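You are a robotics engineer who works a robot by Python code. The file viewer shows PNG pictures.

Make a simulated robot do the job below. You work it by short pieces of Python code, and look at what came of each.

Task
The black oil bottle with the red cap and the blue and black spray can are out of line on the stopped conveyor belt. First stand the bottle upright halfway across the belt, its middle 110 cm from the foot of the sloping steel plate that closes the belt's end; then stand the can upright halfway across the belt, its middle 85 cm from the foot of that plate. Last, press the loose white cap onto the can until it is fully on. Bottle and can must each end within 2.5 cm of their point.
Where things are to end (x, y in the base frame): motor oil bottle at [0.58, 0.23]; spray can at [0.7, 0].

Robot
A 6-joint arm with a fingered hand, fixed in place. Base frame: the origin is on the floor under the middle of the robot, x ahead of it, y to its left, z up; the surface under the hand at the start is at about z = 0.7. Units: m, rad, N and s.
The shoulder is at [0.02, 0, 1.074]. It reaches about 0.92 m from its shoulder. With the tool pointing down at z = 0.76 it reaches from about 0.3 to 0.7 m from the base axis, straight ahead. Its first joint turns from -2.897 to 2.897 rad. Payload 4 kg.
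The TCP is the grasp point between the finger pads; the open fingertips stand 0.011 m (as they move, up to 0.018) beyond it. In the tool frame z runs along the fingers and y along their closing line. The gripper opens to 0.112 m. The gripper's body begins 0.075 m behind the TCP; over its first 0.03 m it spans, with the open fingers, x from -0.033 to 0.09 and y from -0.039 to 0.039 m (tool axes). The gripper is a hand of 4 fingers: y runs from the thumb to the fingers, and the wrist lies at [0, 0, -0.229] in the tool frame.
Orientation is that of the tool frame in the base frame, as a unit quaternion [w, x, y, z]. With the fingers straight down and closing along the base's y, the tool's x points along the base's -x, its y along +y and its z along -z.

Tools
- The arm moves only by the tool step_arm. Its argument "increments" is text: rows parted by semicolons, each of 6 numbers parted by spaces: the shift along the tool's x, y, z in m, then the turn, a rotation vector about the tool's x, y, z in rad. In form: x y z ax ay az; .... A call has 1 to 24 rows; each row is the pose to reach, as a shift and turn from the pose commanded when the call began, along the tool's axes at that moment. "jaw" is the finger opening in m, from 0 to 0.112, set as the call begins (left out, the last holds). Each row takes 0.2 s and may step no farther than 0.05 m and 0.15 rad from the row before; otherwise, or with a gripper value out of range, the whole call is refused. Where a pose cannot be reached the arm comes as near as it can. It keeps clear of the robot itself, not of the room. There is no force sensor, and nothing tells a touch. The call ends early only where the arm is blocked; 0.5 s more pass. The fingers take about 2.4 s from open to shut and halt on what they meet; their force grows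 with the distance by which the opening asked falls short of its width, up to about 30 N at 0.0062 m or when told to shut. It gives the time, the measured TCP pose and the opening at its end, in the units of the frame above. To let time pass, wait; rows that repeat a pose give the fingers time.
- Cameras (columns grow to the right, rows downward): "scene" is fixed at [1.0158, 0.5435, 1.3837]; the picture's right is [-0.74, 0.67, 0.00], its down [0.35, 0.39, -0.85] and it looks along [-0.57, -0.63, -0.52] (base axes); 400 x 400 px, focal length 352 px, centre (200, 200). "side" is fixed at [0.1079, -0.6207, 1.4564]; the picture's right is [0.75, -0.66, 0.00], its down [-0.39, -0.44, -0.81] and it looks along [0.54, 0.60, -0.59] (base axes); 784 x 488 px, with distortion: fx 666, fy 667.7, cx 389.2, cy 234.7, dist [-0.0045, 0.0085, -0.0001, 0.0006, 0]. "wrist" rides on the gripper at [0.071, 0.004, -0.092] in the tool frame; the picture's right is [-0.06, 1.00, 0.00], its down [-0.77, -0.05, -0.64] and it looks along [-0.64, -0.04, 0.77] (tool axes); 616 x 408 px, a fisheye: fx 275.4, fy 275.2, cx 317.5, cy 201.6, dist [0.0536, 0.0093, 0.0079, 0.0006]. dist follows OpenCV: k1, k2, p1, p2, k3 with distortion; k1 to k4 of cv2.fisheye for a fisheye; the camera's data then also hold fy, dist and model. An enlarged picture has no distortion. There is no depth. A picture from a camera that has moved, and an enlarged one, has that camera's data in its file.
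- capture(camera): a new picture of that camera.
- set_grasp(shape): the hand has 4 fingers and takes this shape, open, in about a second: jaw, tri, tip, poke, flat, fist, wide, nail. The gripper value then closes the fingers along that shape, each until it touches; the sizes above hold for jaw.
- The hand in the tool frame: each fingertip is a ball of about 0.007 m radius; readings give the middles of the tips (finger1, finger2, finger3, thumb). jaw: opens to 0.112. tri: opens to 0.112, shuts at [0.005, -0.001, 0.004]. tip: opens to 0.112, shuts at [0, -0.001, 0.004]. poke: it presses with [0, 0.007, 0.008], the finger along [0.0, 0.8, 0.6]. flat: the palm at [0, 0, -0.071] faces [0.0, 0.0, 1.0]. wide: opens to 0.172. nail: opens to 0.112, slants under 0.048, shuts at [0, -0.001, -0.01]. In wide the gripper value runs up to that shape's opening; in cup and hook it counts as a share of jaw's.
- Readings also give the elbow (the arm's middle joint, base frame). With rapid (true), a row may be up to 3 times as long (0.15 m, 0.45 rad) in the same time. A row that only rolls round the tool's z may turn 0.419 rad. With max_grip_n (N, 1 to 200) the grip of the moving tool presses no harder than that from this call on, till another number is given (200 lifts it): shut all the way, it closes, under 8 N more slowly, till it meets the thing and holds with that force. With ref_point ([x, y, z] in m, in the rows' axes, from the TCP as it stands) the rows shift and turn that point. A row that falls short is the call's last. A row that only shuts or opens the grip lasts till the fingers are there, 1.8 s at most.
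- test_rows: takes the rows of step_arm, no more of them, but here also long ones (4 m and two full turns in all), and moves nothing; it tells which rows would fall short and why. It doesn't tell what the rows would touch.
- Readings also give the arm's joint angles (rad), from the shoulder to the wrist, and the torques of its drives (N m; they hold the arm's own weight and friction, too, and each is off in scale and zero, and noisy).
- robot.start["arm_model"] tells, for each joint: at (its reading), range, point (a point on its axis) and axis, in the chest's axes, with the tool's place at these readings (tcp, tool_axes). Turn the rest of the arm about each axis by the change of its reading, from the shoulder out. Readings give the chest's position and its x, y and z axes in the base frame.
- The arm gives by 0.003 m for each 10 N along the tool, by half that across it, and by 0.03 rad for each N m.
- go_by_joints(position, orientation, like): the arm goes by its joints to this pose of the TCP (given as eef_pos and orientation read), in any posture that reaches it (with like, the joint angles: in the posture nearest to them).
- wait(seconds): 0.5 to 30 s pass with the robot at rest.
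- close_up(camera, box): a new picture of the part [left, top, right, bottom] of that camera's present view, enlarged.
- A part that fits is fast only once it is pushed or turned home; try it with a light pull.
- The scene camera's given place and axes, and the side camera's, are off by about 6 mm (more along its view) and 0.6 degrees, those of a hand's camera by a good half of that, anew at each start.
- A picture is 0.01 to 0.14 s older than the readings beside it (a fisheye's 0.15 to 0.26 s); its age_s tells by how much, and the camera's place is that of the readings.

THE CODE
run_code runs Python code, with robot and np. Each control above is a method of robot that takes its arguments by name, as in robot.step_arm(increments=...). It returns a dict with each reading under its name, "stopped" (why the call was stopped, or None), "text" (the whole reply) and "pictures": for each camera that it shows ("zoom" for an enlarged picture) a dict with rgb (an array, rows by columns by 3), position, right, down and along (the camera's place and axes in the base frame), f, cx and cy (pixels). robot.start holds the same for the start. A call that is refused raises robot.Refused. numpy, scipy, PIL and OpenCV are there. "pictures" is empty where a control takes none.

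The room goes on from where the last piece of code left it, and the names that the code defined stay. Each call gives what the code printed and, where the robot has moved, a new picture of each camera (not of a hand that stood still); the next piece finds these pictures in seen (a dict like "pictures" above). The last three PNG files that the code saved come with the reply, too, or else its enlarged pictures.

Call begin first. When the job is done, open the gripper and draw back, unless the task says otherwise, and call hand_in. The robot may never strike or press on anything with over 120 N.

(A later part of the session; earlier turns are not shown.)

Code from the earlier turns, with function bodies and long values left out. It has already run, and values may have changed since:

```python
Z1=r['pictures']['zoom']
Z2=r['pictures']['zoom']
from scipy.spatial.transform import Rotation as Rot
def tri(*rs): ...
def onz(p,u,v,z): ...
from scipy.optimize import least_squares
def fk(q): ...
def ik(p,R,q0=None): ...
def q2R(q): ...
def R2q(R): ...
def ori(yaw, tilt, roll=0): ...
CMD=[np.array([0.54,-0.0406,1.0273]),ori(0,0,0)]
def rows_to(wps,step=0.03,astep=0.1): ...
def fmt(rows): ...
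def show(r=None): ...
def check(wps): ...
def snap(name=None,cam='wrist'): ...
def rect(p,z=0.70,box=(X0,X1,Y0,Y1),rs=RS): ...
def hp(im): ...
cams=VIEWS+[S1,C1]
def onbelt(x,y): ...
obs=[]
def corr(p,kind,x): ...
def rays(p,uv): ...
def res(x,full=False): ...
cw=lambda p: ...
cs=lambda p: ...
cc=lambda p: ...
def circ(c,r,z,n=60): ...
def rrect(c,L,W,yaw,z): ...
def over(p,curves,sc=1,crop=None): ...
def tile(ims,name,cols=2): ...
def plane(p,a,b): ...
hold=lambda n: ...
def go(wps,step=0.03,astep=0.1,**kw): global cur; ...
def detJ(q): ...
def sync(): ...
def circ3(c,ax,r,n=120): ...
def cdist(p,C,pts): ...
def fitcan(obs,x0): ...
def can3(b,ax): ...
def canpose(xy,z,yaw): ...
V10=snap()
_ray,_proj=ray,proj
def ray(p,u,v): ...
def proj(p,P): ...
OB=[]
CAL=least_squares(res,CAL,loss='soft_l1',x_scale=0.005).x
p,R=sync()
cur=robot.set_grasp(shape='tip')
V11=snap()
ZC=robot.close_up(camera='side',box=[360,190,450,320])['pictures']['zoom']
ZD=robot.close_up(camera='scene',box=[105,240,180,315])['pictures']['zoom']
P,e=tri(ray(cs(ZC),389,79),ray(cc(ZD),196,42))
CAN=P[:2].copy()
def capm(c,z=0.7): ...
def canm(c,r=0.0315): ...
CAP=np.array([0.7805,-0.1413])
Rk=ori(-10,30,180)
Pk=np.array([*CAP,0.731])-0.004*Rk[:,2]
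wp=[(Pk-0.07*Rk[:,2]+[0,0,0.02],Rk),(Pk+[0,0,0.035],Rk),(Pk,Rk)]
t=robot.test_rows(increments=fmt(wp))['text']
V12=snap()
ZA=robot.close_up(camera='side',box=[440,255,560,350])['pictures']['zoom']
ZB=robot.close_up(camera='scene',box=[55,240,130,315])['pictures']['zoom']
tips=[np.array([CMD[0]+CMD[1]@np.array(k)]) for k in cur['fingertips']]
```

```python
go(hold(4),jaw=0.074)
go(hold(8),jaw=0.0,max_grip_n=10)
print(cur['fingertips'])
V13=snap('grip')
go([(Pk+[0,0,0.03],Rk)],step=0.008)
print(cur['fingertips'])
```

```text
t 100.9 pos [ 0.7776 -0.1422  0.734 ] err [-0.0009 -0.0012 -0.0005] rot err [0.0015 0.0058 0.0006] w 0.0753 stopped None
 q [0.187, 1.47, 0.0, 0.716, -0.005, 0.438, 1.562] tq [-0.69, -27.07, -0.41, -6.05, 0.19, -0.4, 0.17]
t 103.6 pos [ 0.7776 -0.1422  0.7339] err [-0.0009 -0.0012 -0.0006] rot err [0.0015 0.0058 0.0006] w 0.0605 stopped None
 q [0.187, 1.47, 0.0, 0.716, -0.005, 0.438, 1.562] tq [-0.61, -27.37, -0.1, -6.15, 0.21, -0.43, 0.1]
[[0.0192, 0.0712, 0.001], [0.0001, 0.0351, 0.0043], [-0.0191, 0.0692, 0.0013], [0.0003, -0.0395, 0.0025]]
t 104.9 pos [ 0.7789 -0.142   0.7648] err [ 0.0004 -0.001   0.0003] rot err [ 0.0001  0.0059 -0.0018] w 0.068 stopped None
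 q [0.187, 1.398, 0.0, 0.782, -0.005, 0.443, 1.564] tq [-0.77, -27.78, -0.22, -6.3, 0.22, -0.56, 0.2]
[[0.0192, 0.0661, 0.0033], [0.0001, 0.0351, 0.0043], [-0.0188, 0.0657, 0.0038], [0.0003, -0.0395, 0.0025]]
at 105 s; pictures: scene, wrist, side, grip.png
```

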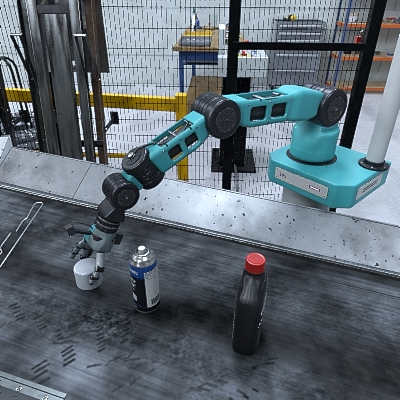

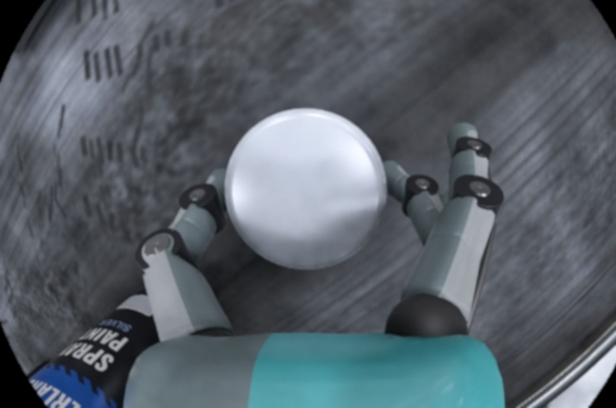

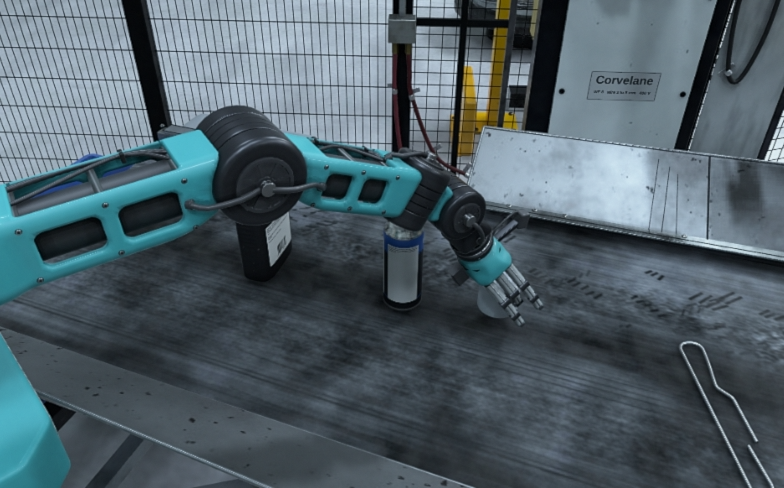

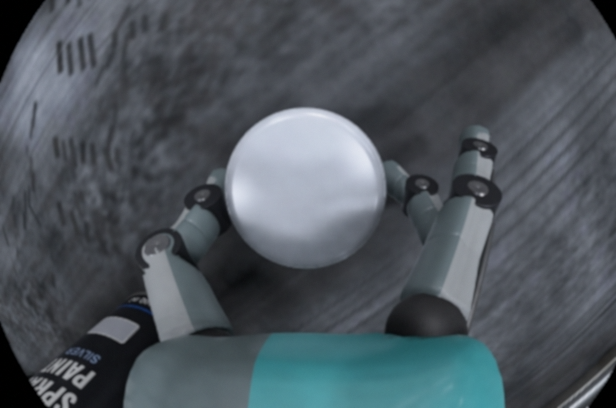

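```python
cap_t=Rk.T@(np.array([*CAP,0.70])-Pk)+[0,-0.0015,0];cax_t=Rk.T@np.array([0,0,1.])
def cappose(xy,z,yaw=0,tilt=30):
    R=ori(yaw,tilt,180);a=R@cax_t;rv=np.cross(a,[0,0,1]);n=np.linalg.norm(rv)
    if n>1e-9: R=Rot.from_rotvec(rv*np.arcsin(n)/n).as_matrix()@R
    return np.array([xy[0],xy[1],z])-R@cap_t,R
wp=[cappose([0.77,-0.14],0.91,-10),cappose(CAN,0.91),cappose(CAN,0.888)]
t=robot.test_rows(increments=fmt(wp))['text'];assert 'every row' in t
go(wp,step=0.015,astep=0.05)
cur=robot.wait(seconds=1);print(cur['fingertips'],cur['width'])
def looks():
    global ZA,ZB
    ZA=robot.close_up(camera='side',box=[365,165,445,250])['pictures']['zoom']
    ZB=robot.close_up(camera='scene',box=[107,210,174,277])['pictures']['zoom']
looks()
def cap3(b,ax,r=0.0325): return [circ3(b,ax,r,60),circ3(b+ax*0.047,ax,r,60),circ3(b+ax*0.05,ax,r-0.003,60)]
b=CMD[0]+CMD[1]@cap_t;ax=CMD[1]@cax_t
tile([over(cs(ZA),cap3(b,ax)+canm(CAN),2,[200,0,600,488]),over(cc(ZB),cap3(b,ax)+canm(CAN),2)],'ov.png')
```

```text
t 111.1 pos [ 0.6969 -0.0022  0.922 ] err [ 0.0003 -0.0001 -0.0005] rot err [ 0.     -0.0022 -0.    ] w 0.068 stopped None
 q [0.005, 0.855, 0.0, 1.475, -0.002, 0.286, 1.567] tq [-0.84, -22.98, -0.31, -5.51, 0.2, -0.53, 0.1]
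[[0.0192, 0.0661, 0.0033], [0.0001, 0.0351, 0.0043], [-0.0188, 0.0657, 0.0038], [0.0003, -0.0395, 0.0025]] 0.068
at 112 s; pictures: scene, wrist, side, ov.png
```

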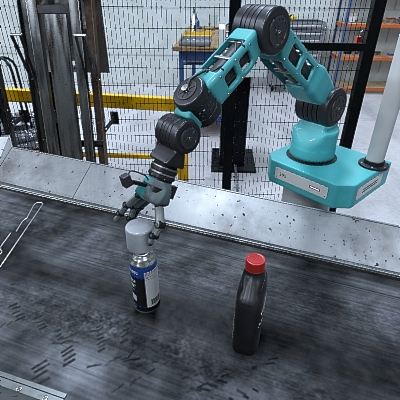

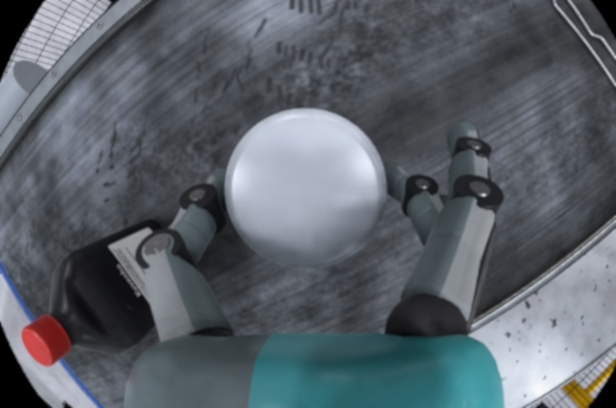

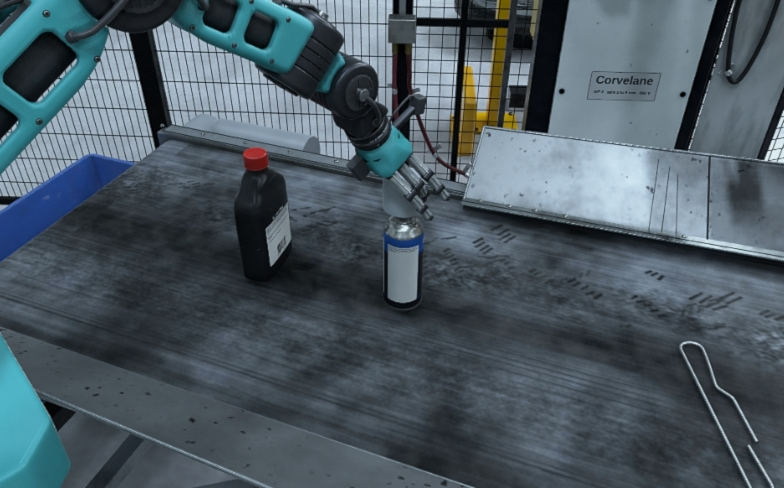

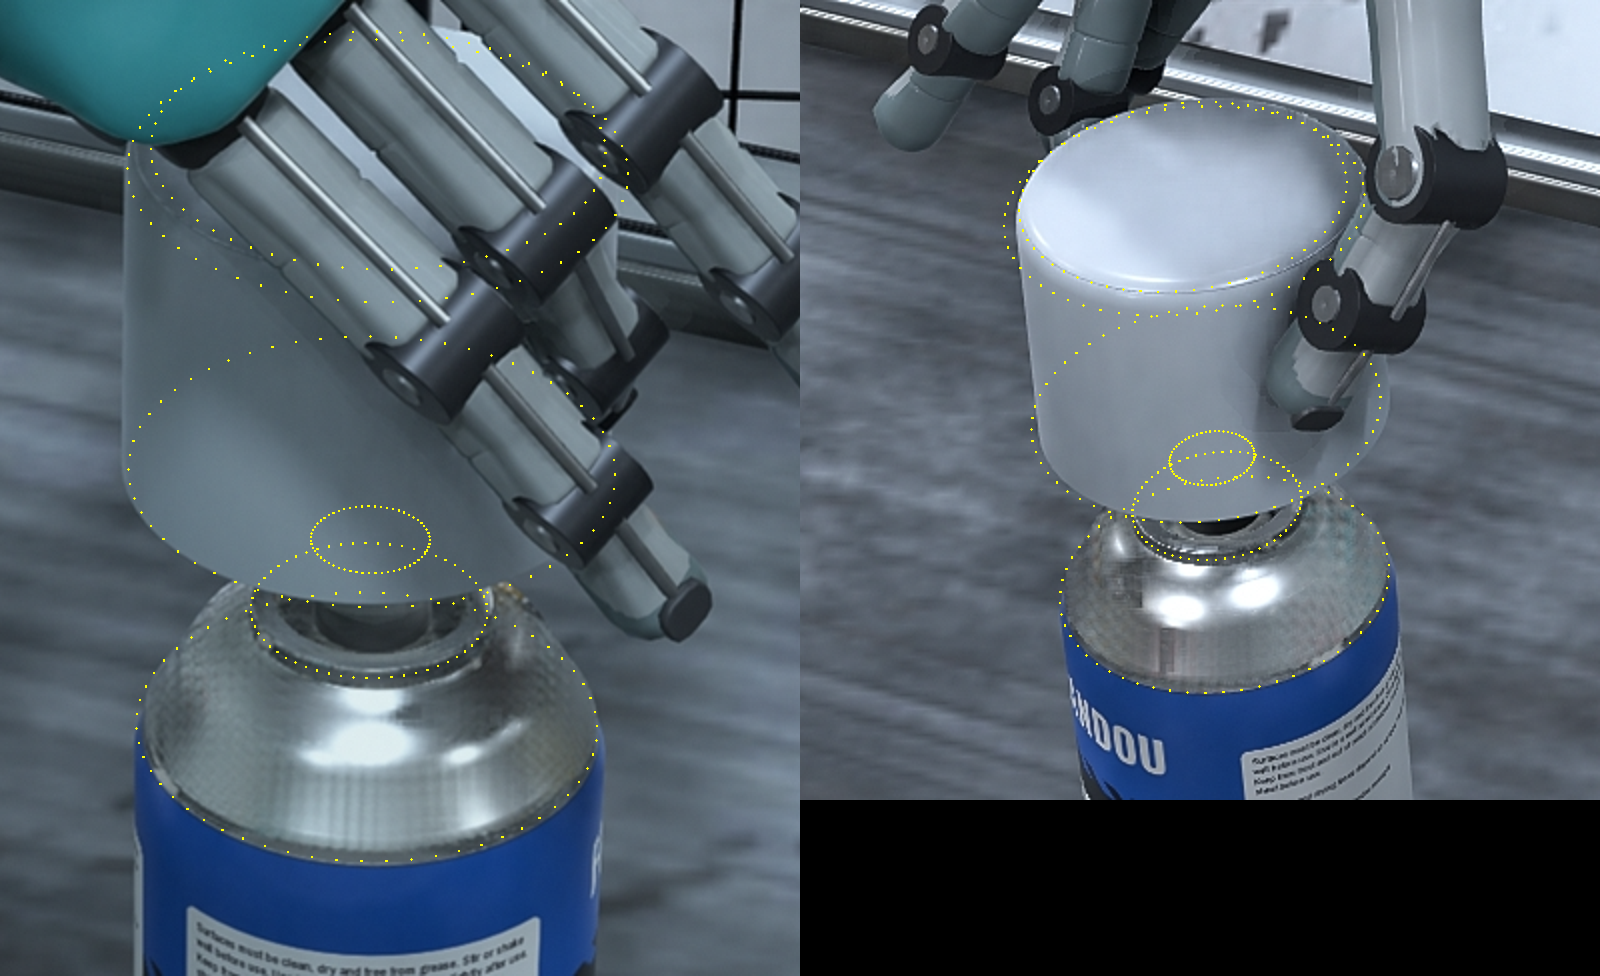

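```python
AIM=CAN+[0.0006,-0.0005]
go([cappose(AIM,0.862)],step=0.006)
for z in (0.857,0.854,0.851):
    go([cappose(AIM,z)],step=0.003)
    if cur['joint torques'][5]>-0.25: break
def looks():
    global ZA,ZB
    ZA=robot.close_up(camera='side',box=[365,180,445,262])['pictures']['zoom']
    ZB=robot.close_up(camera='scene',box=[108,220,175,287])['pictures']['zoom']
def ovl():
    b=CMD[0]+CMD[1]@cap_t;ax=CMD[1]@cax_t
    tile([over(cs(ZA),cap3(b,ax)[:2]+canm(CAN)[1:2],2,[200,0,600,488]),over(cc(ZB),cap3(b,ax)[:2]+canm(CAN)[1:2],2)],'ov.png')
looks();ovl()
```

```text
t 113.5 pos [ 0.698  -0.0041  0.8964] err [ 0.0008 -0.0015 -0.0001] rot err [ 0.     -0.0022 -0.    ] w 0.068 stopped None
 q [0.007, 0.901, 0.0, 1.477, -0.003, 0.239, 1.566] tq [-0.79, -23.19, -0.5, -5.28, 0.28, -0.57, 0.17]
t 114.2 pos [ 0.6973 -0.0036  0.8908] err [ 0.0001 -0.001  -0.0007] rot err [ 0.     -0.0003 -0.    ] w 0.068 stopped None
 q [0.007, 0.909, 0.0, 1.478, -0.003, 0.229, 1.566] tq [-0.72, -23.41, -0.1, -5.28, 0.23, -0.52, 0.18]
t 114.7 pos [ 0.697  -0.0028  0.8876] err [-0.0002 -0.0002 -0.0009] rot err [ 0.     -0.0022 -0.    ] w 0.068 stopped None
 q [0.005, 0.915, 0.0, 1.482, -0.003, 0.22, 1.566] tq [-0.88, -23.59, -0.35, -5.31, 0.33, -0.5, 0.16]
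t 115.4 pos [ 0.6971 -0.0032  0.8865] err [-0.0001 -0.0006  0.001 ] rot err [ 0.     -0.0022 -0.    ] w 0.068 stopped None
 q [0.005, 0.92, 0.0, 1.48, -0.002, 0.218, 1.567] tq [-0.29, -23.72, -0.09, -5.16, 0.13, -0.55, 0.15]
at 115 s; pictures: scene, wrist, side, ov.png
```

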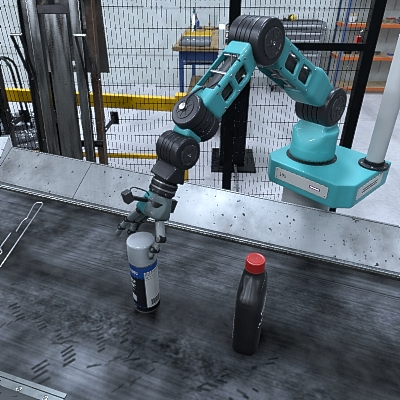

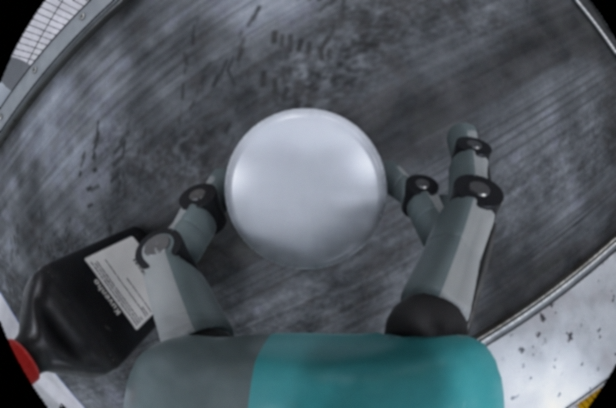

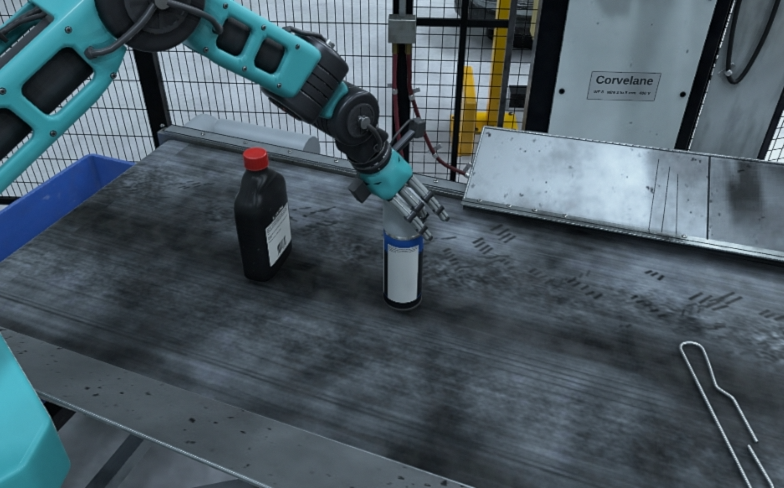

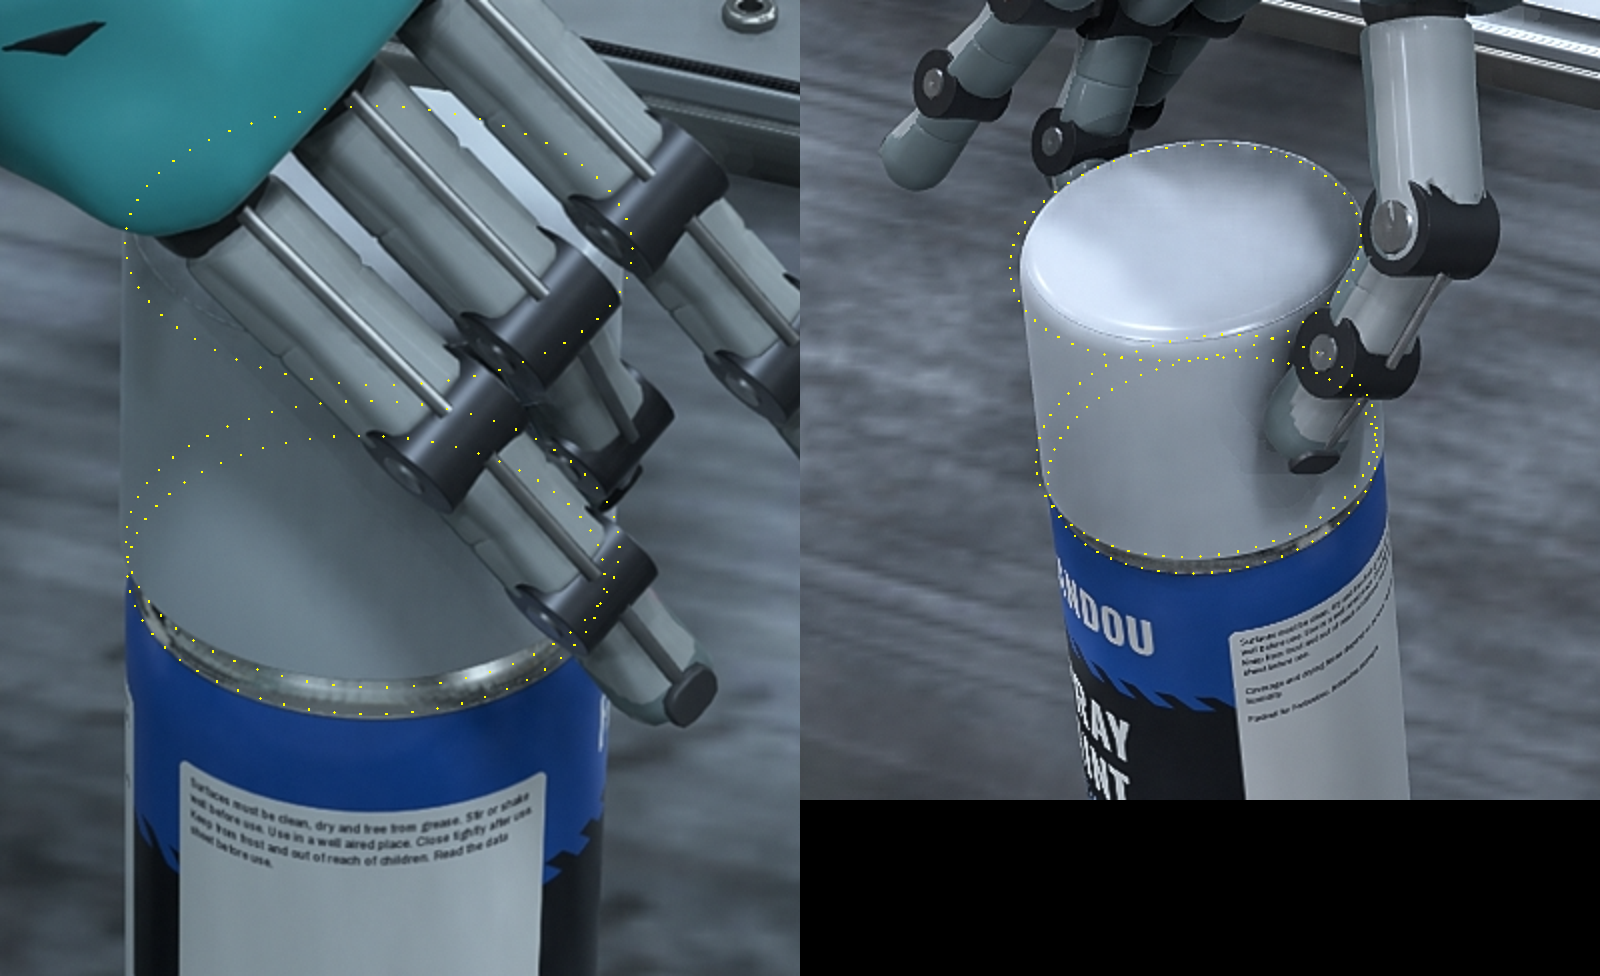

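```python
for z in (0.8495,0.848,0.8465,0.845,0.8435):
    go([cappose(AIM,z)],step=0.003)
    if cur['joint torques'][5]>-0.2: break
print(z,cur['fingertips'])
looks();ovl()
```

```text
t 115.7 pos [ 0.6968 -0.0029  0.8836] err [-0.0004 -0.0003 -0.0004] rot err [ 0.     -0.0022 -0.    ] w 0.068 stopped None
 q [0.005, 0.922, 0.0, 1.48, -0.002, 0.216, 1.567] tq [-0.78, -23.41, -0.31, -5.81, 0.26, -0.52, 0.12]
t 116.2 pos [ 0.697  -0.0013  0.8819] err [-0.0002  0.0013 -0.0006] rot err [ 0.     -0.0022 -0.    ] w 0.068 stopped None
 q [0.005, 0.925, 0.0, 1.48, -0.002, 0.213, 1.567] tq [-0.54, -23.18, -0.21, -5.17, 0.27, -0.51, 0.17]
t 116.7 pos [ 0.6975 -0.0033  0.8813] err [ 0.0003 -0.0007  0.0003] rot err [ 0.     -0.0022 -0.    ] w 0.068 stopped None
 q [0.005, 0.925, 0.0, 1.484, -0.003, 0.209, 1.566] tq [-0.51, -23.12, -0.08, -5.16, 0.12, -0.55, 0.14]
t 117.1 pos [ 0.698  -0.0015  0.8809] err [0.0008 0.0011 0.0014] rot err [-0.0024 -0.0022  0.0014] w 0.0682 stopped None
 q [0.005, 0.927, 0.0, 1.484, -0.003, 0.206, 1.566] tq [-1.15, -20.85, -0.2, -4.57, 0.29, -0.27, 0.15]
t 117.6 pos [ 0.6981 -0.0015  0.8806] err [0.0009 0.0011 0.0026] rot err [-0.0025 -0.0047  0.0014] w 0.0682 stopped None
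 q [0.005, 0.929, 0.0, 1.484, -0.002, 0.204, 1.566] tq [-0.4, -20.93, -0.2, -3.96, 0.17, -0.08, 0.2]
0.8435 [[0.0192, 0.0661, 0.0033], [0.0001, 0.0351, 0.0043], [-0.0188, 0.0657, 0.0038], [0.0003, -0.0395, 0.0025]]
at 118 s; pictures: scene, wrist, side, ov.png
```

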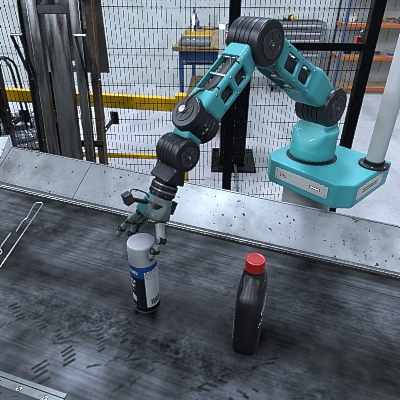

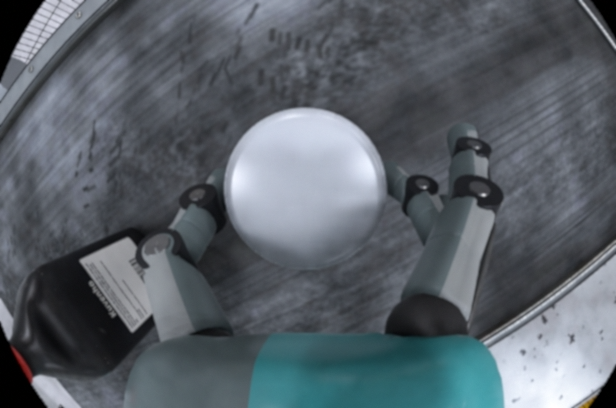

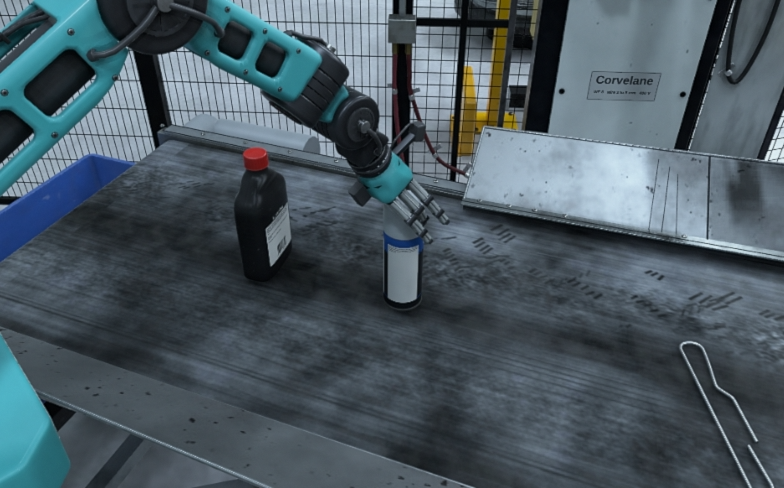

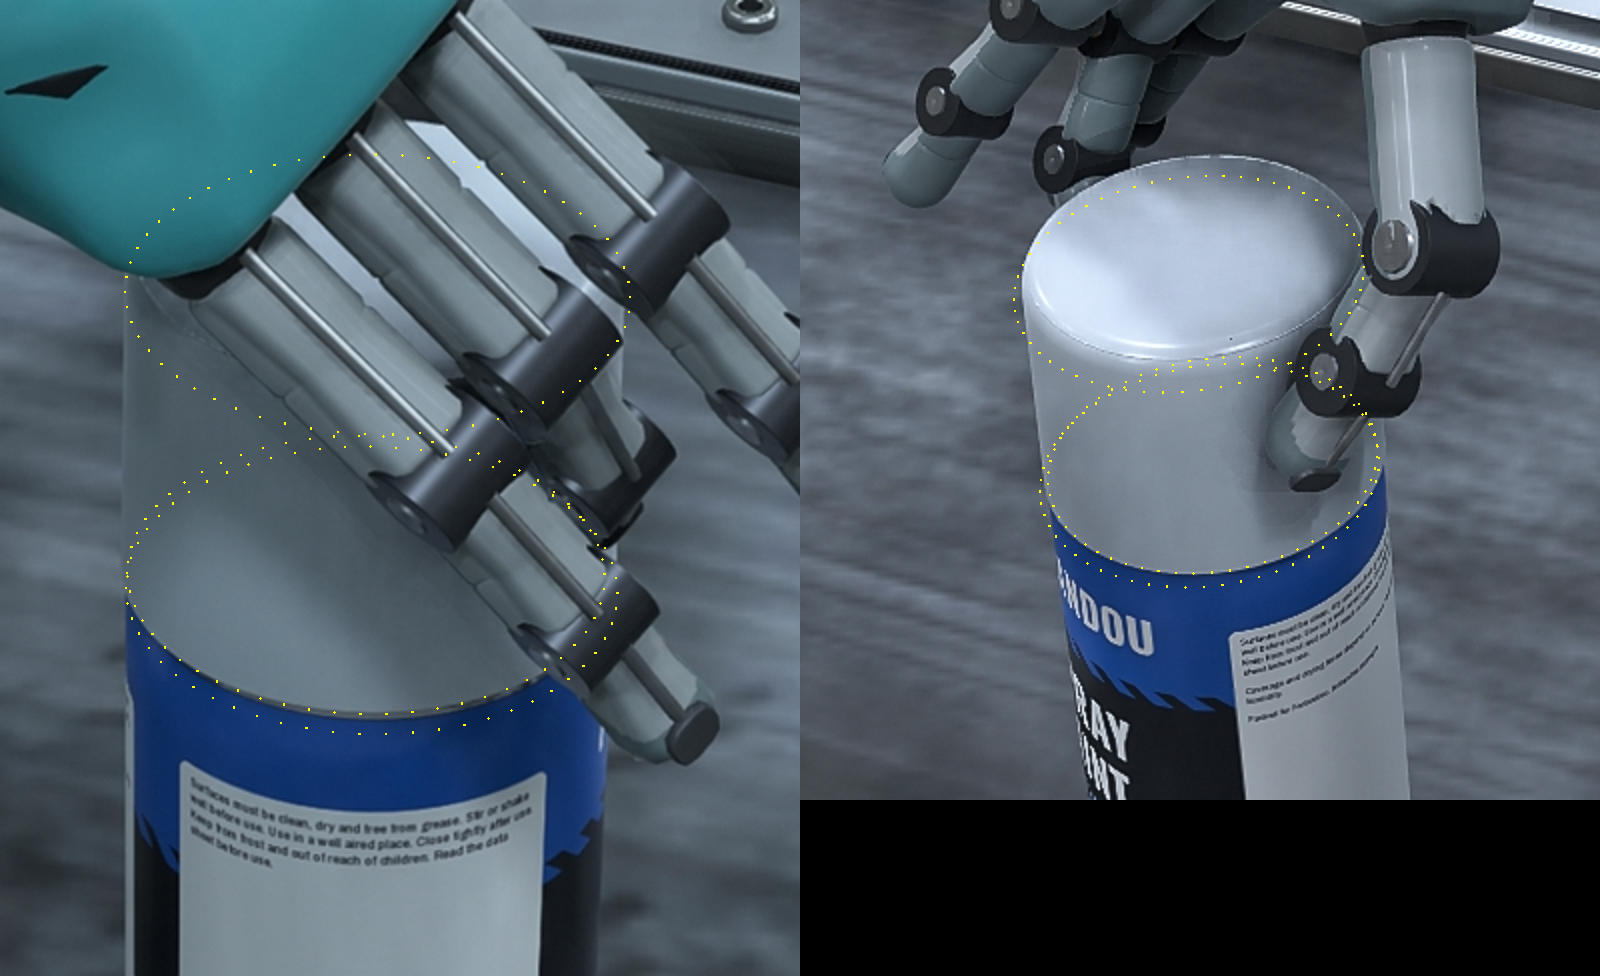

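```python
go([cappose(AIM,0.8455)],step=0.003)
go(hold(5),jaw=0.078)
go(hold(5),jaw=0.105)
p0=CMD[0].copy()
wp=[(p0+[-0.01,0,0.06],CMD[1]),(np.array([0.69,0,0.96]),ori(0,4,180))]
t=robot.test_rows(increments=fmt(wp))['text'];assert 'every row' in t
go(wp,step=0.012,astep=0.06)
cur=robot.set_grasp(shape='fist');print(cur['text'])
looks();ZA0,ZB0=ZA,ZB
ZH=robot.close_up(camera='scene',box=[95,165,190,260])['pictures']['zoom']
ZG=robot.close_up(camera='side',box=[340,95,470,225])['pictures']['zoom']
def cp(z): return [circ(CAN,0.0325,z),circ(CAN,0.0325,z+0.048)]
tips=[np.array([CMD[0]+CMD[1]@np.array(k)]) for k in cur['fingertips']+[[0,0,0]]]
tile([over(cs(ZA),cp(0.8463),2,[200,0,600,488]),over(cc(ZB),cp(0.8463),2)],'ov.png')
tile([over(cs(ZG),tips,2,[150,0,650,488]),over(cc(ZH),tips,2)],'hand.png')
```

```text
t 118.2 pos [ 0.6966 -0.002   0.8805] err [-0.0006  0.0006  0.0005] rot err [-0.0024 -0.0022  0.0014] w 0.0682 stopped None
 q [0.005, 0.925, 0.0, 1.485, -0.002, 0.206, 1.566] tq [-1.06, -22.35, -0.59, -5.42, 0.06, -0.15, 0.17]
t 120.4 pos [ 0.6967 -0.002   0.8802] err [-0.0005  0.0006  0.0002] rot err [ 0.     -0.0022 -0.    ] w 0.0783 stopped None
 q [0.005, 0.927, 0.0, 1.485, -0.003, 0.206, 1.566] tq [-0.63, -23.02, -0.19, -5.24, 0.22, -0.42, 0.15]
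t 122.3 pos [ 0.6967 -0.002   0.8802] err [-0.0005  0.0006  0.0002] rot err [ 0.     -0.0022 -0.    ] w 0.106 stopped None
 q [0.005, 0.927, 0.0, 1.485, -0.003, 0.206, 1.566] tq [-1.05, -23.5, -0.22, -5.42, 0.21, -0.42, 0.14]
t 125.5 pos [0.6897 0.     0.9601] err [-0.0003  0.      0.0001] rot err [-0.0019 -0.0022 -0.0041] w 0.106 stopped None
 q [-0.002, 1.04, 0.0, 0.82, 0.003, 1.21, 1.571] tq [-0.82, -25.67, -0.3, -6.06, 0.24, -0.18, 0.2]
t: 127.1
eef_pos: [0.6898, -0.0001, 0.96]
orientation: [0.001, 0.999, -0.002, 0.036]
width: 0.0
shape: fist
fingertips: [[0.0193, -0.0323, -0.0851], [-0.0005, -0.0015, 0.0059], [-0.0192, -0.0323, -0.0864], [0.0001, -0.0078, 0.001]]
joint angles: [0.0, 1.04, 0.0, 0.822, 0.003, 1.206, 1.571]
joint torques: [-0.73, -25.24, -0.44, -6.63, 0.23, -0.13, 0.12]
elbow: [0.374, 0.0031, 1.2409]
chest position: [0.0008, 0.0, 1.0744]
chest axes: [[1.0, 0.0, 0.0], [0.0, 1.0, 0.0], [0.0, 0.0, 1.0]]
at 127 s; pictures: scene, wrist, side, ov.png, hand.png
```

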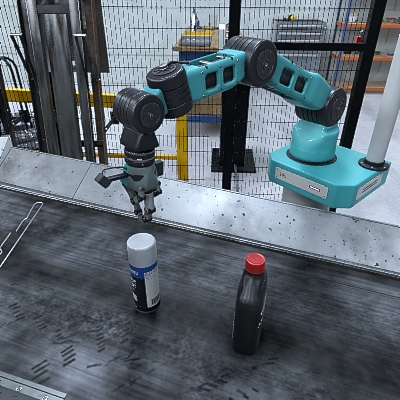

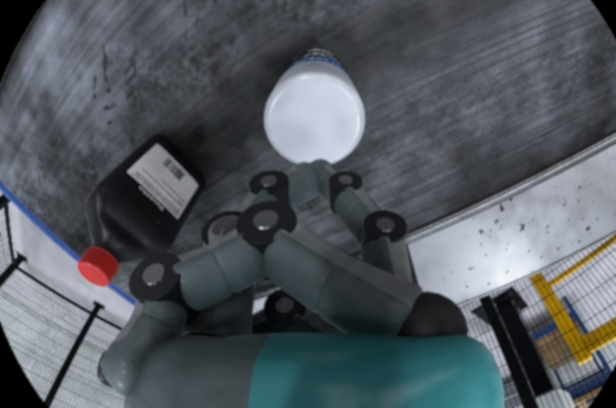

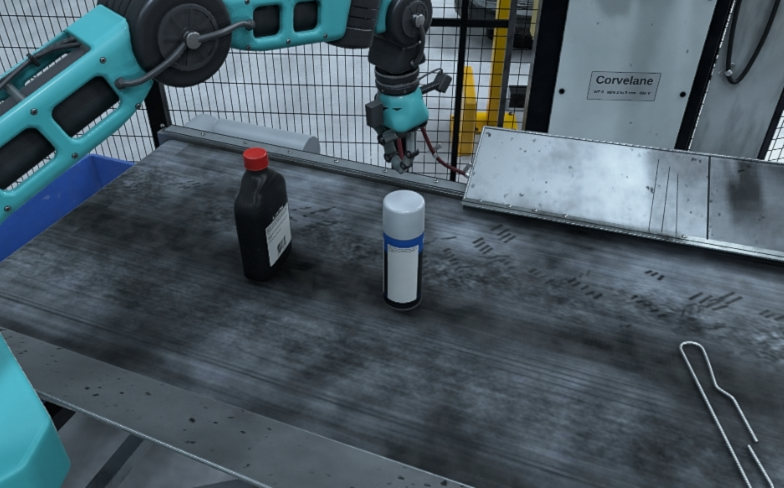

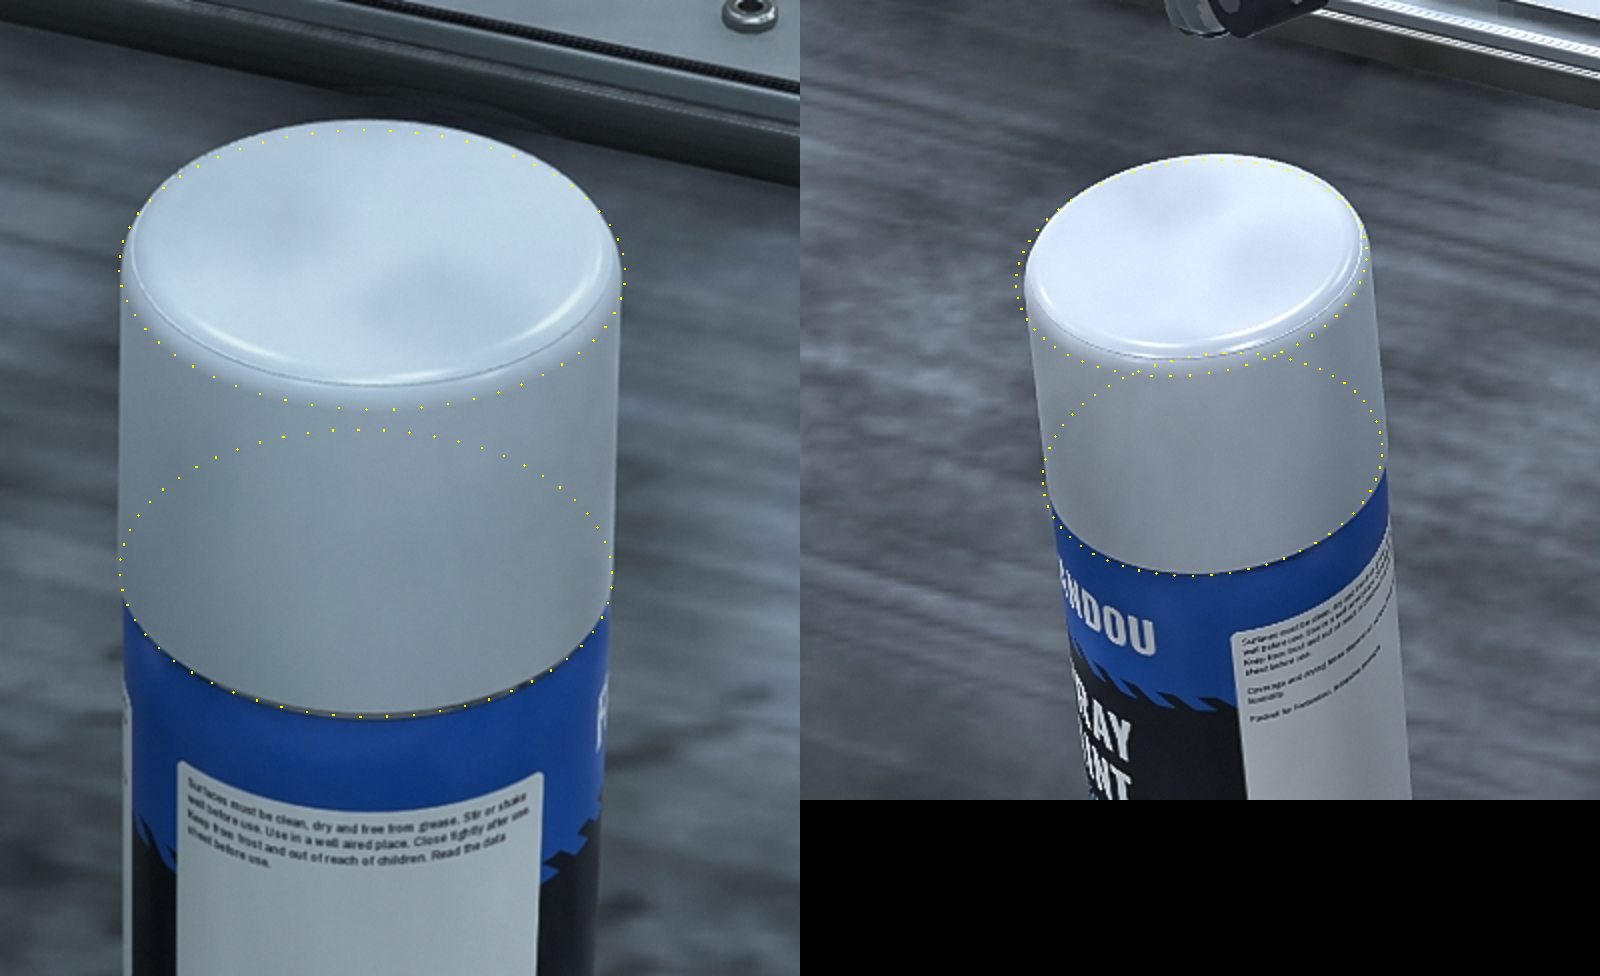

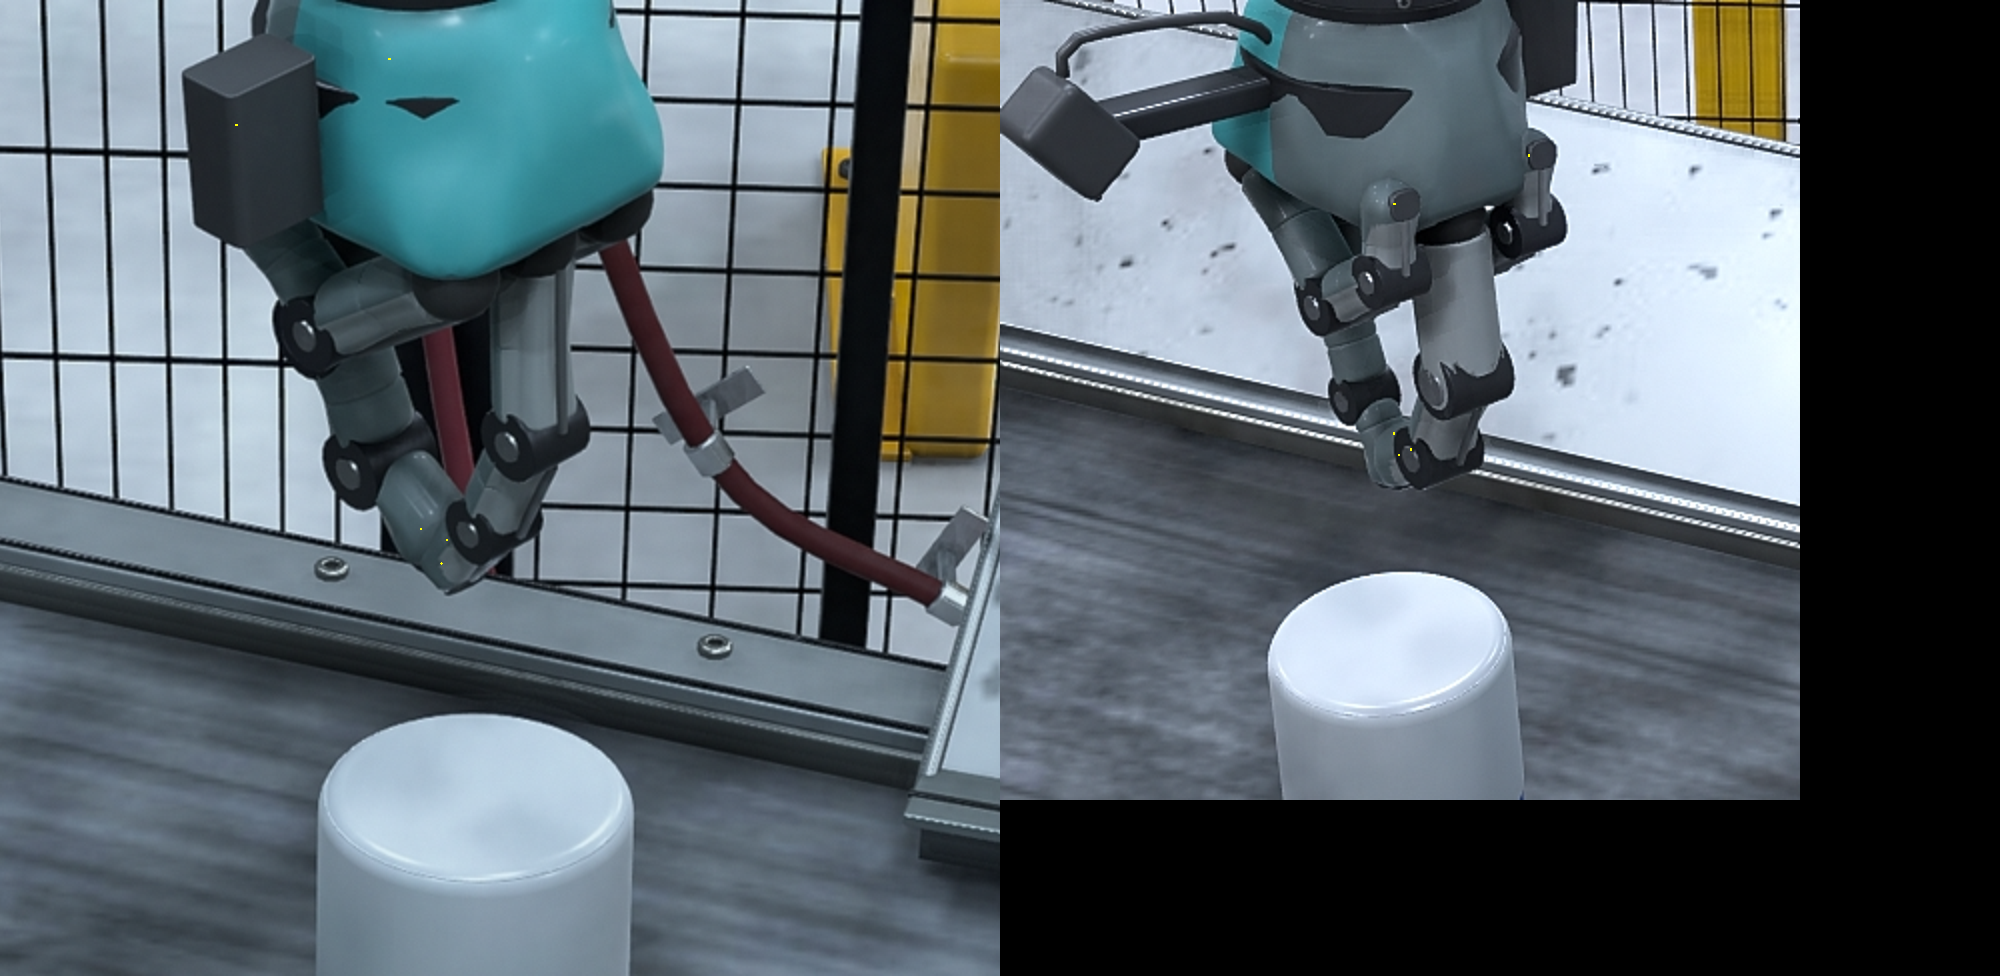

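```python
cur=robot.set_grasp(shape='jaw');print(cur['fingertips'])
Rv=ori(0,0,180);PX=CAN+[-0.0002,0.0002]
go(hold(10),jaw=0.0,max_grip_n=30);print(cur['fingertips'])
wp=[(np.array([*PX,0.935]),Rv),(np.array([*PX,0.914]),Rv)]
t=robot.test_rows(increments=fmt(wp+[(np.array([*PX,0.88]),Rv)]))['text'];print(t);assert 'every row' in t
go(wp,step=0.008,astep=0.03)
looks()
tile([over(cs(ZA),cp(0.8463),2,[200,0,600,488]),over(cc(ZB),cp(0.8463),2)],'ov.png')
```

```text
[[0.0187, 0.0495, 0.0088], [0.0002, 0.0403, 0.0104], [-0.0187, 0.0417, 0.0102], [0.0004, -0.0613, 0.0049]]
t 134.7 pos [ 0.6898 -0.0001  0.9599] err [-0.0002 -0.0001 -0.0001] rot err [-0.0019 -0.0022 -0.0041] w 0.0 stopped None
 q [0.0, 1.04, 0.0, 0.822, 0.003, 1.206, 1.571] tq [-0.91, -25.51, -0.26, -6.4, 0.25, -0.06, 0.19]
[[0.0191, -0.0045, 0.0009], [0.0002, 0.0081, 0.0061], [-0.0187, -0.0038, 0.0002], [0.0, 0.0012, 0.0001]]
every row is in reach
fingertips at the last pose, as now bent (base frame): [[0.718, 0.006, 0.881], [0.699, -0.01, 0.873], [0.68, 0.006, 0.88], [0.699, -0.004, 0.881]]
t 136.8 pos [ 0.6985 -0.0007  0.9119] err [ 0.0001 -0.0003 -0.0021] rot err [-0.     0.002 -0.002] w 0.0 stopped None
 q [0.002, 1.215, 0.0, 0.586, -0.003, 1.342, 1.576] tq [-1.13, -25.99, -0.1, -6.26, 0.23, -0.12, 0.23]
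at 137 s; pictures: scene, wrist, side, ov.png
```

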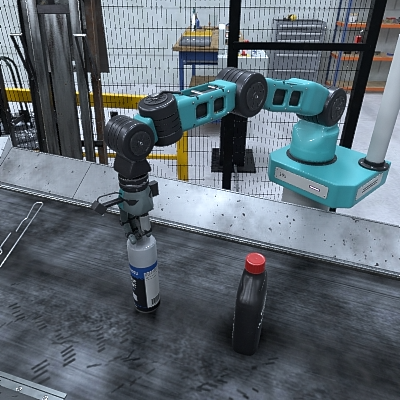

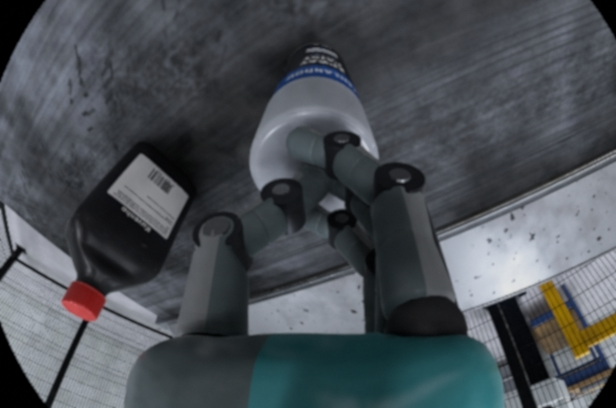

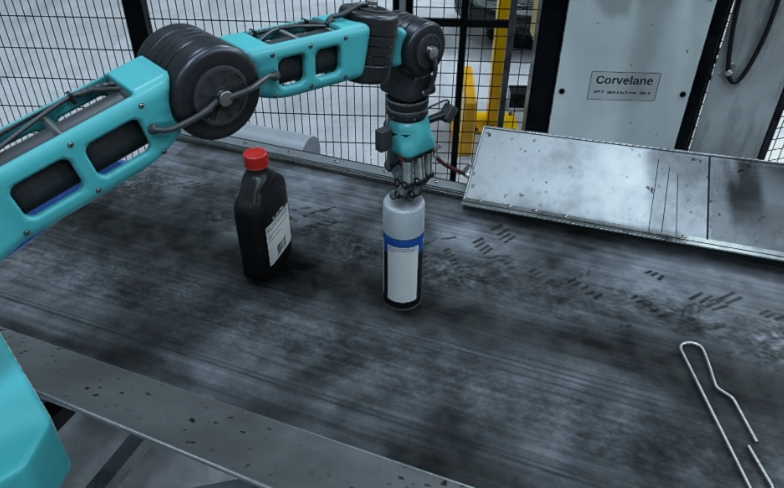

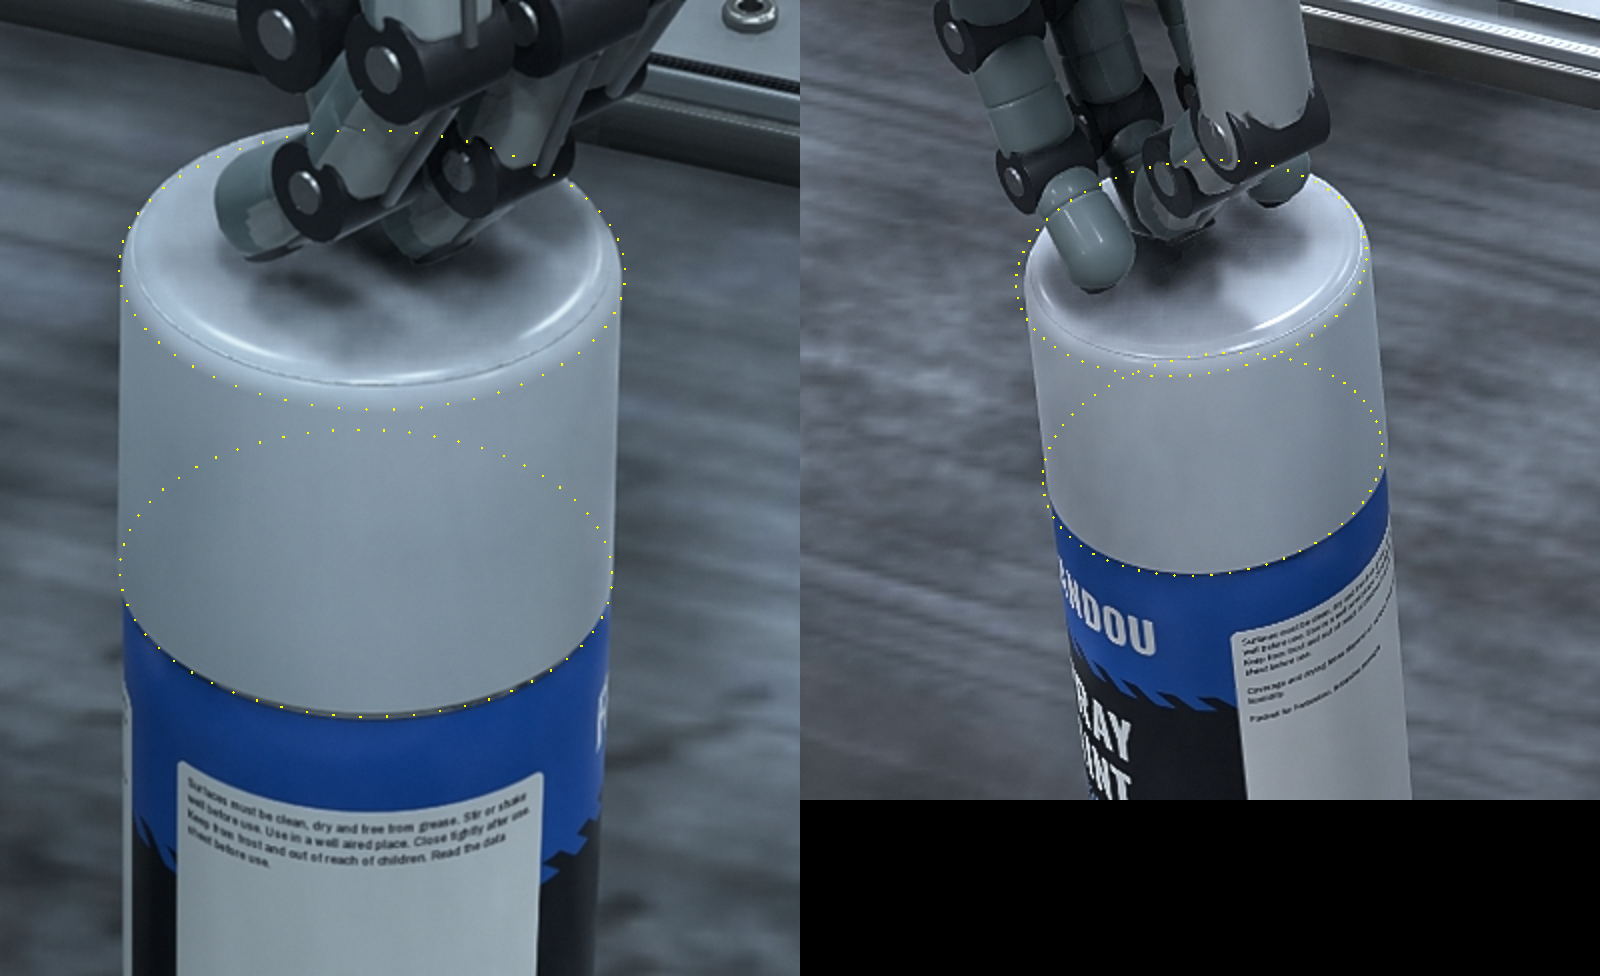

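```python
go([(np.array([*PX,0.93]),Rv)],step=0.008)
go(hold(5),jaw=0.03)
go(hold(6),jaw=0.006);print(cur['fingertips'])
cur=robot.wait(seconds=1);print(cur['fingertips'])
```

```text
t 140.1 pos [ 0.6992 -0.0006  0.9311] err [ 0.0008 -0.0002  0.0011] rot err [-0.     0.002 -0.002] w 0.0 stopped None
 q [0.002, 1.203, 0.0, 0.557, -0.005, 1.384, 1.578] tq [-0.61, -26.16, -0.42, -6.71, 0.2, 0.01, 0.14]
t 142.2 pos [ 0.6992 -0.0006  0.931 ] err [ 0.0008 -0.0002  0.001 ] rot err [-0.     0.002 -0.002] w 0.0286 stopped None
 q [0.002, 1.204, 0.0, 0.557, -0.005, 1.384, 1.578] tq [-0.94, -26.32, 0.1, -6.24, 0.2, -0.06, 0.16]
t 144.6 pos [ 0.6992 -0.0006  0.931 ] err [ 0.0008 -0.0002  0.001 ] rot err [-0.     0.002 -0.002] w 0.0063 stopped None
 q [0.002, 1.204, 0.0, 0.557, -0.005, 1.384, 1.578] tq [-0.62, -26.41, -0.11, -6.75, 0.25, -0.04, 0.13]
[[0.0191, 0.0093, 0.0046], [-0.0005, 0.0094, 0.0049], [-0.019, 0.0106, 0.0041], [-0.0004, -0.0117, 0.0034]]
[[0.0191, 0.0093, 0.0046], [-0.0005, 0.0094, 0.0049], [-0.019, 0.0106, 0.0041], [-0.0004, -0.0117, 0.0034]]
at 146 s; pictures: scene, wrist, side
```

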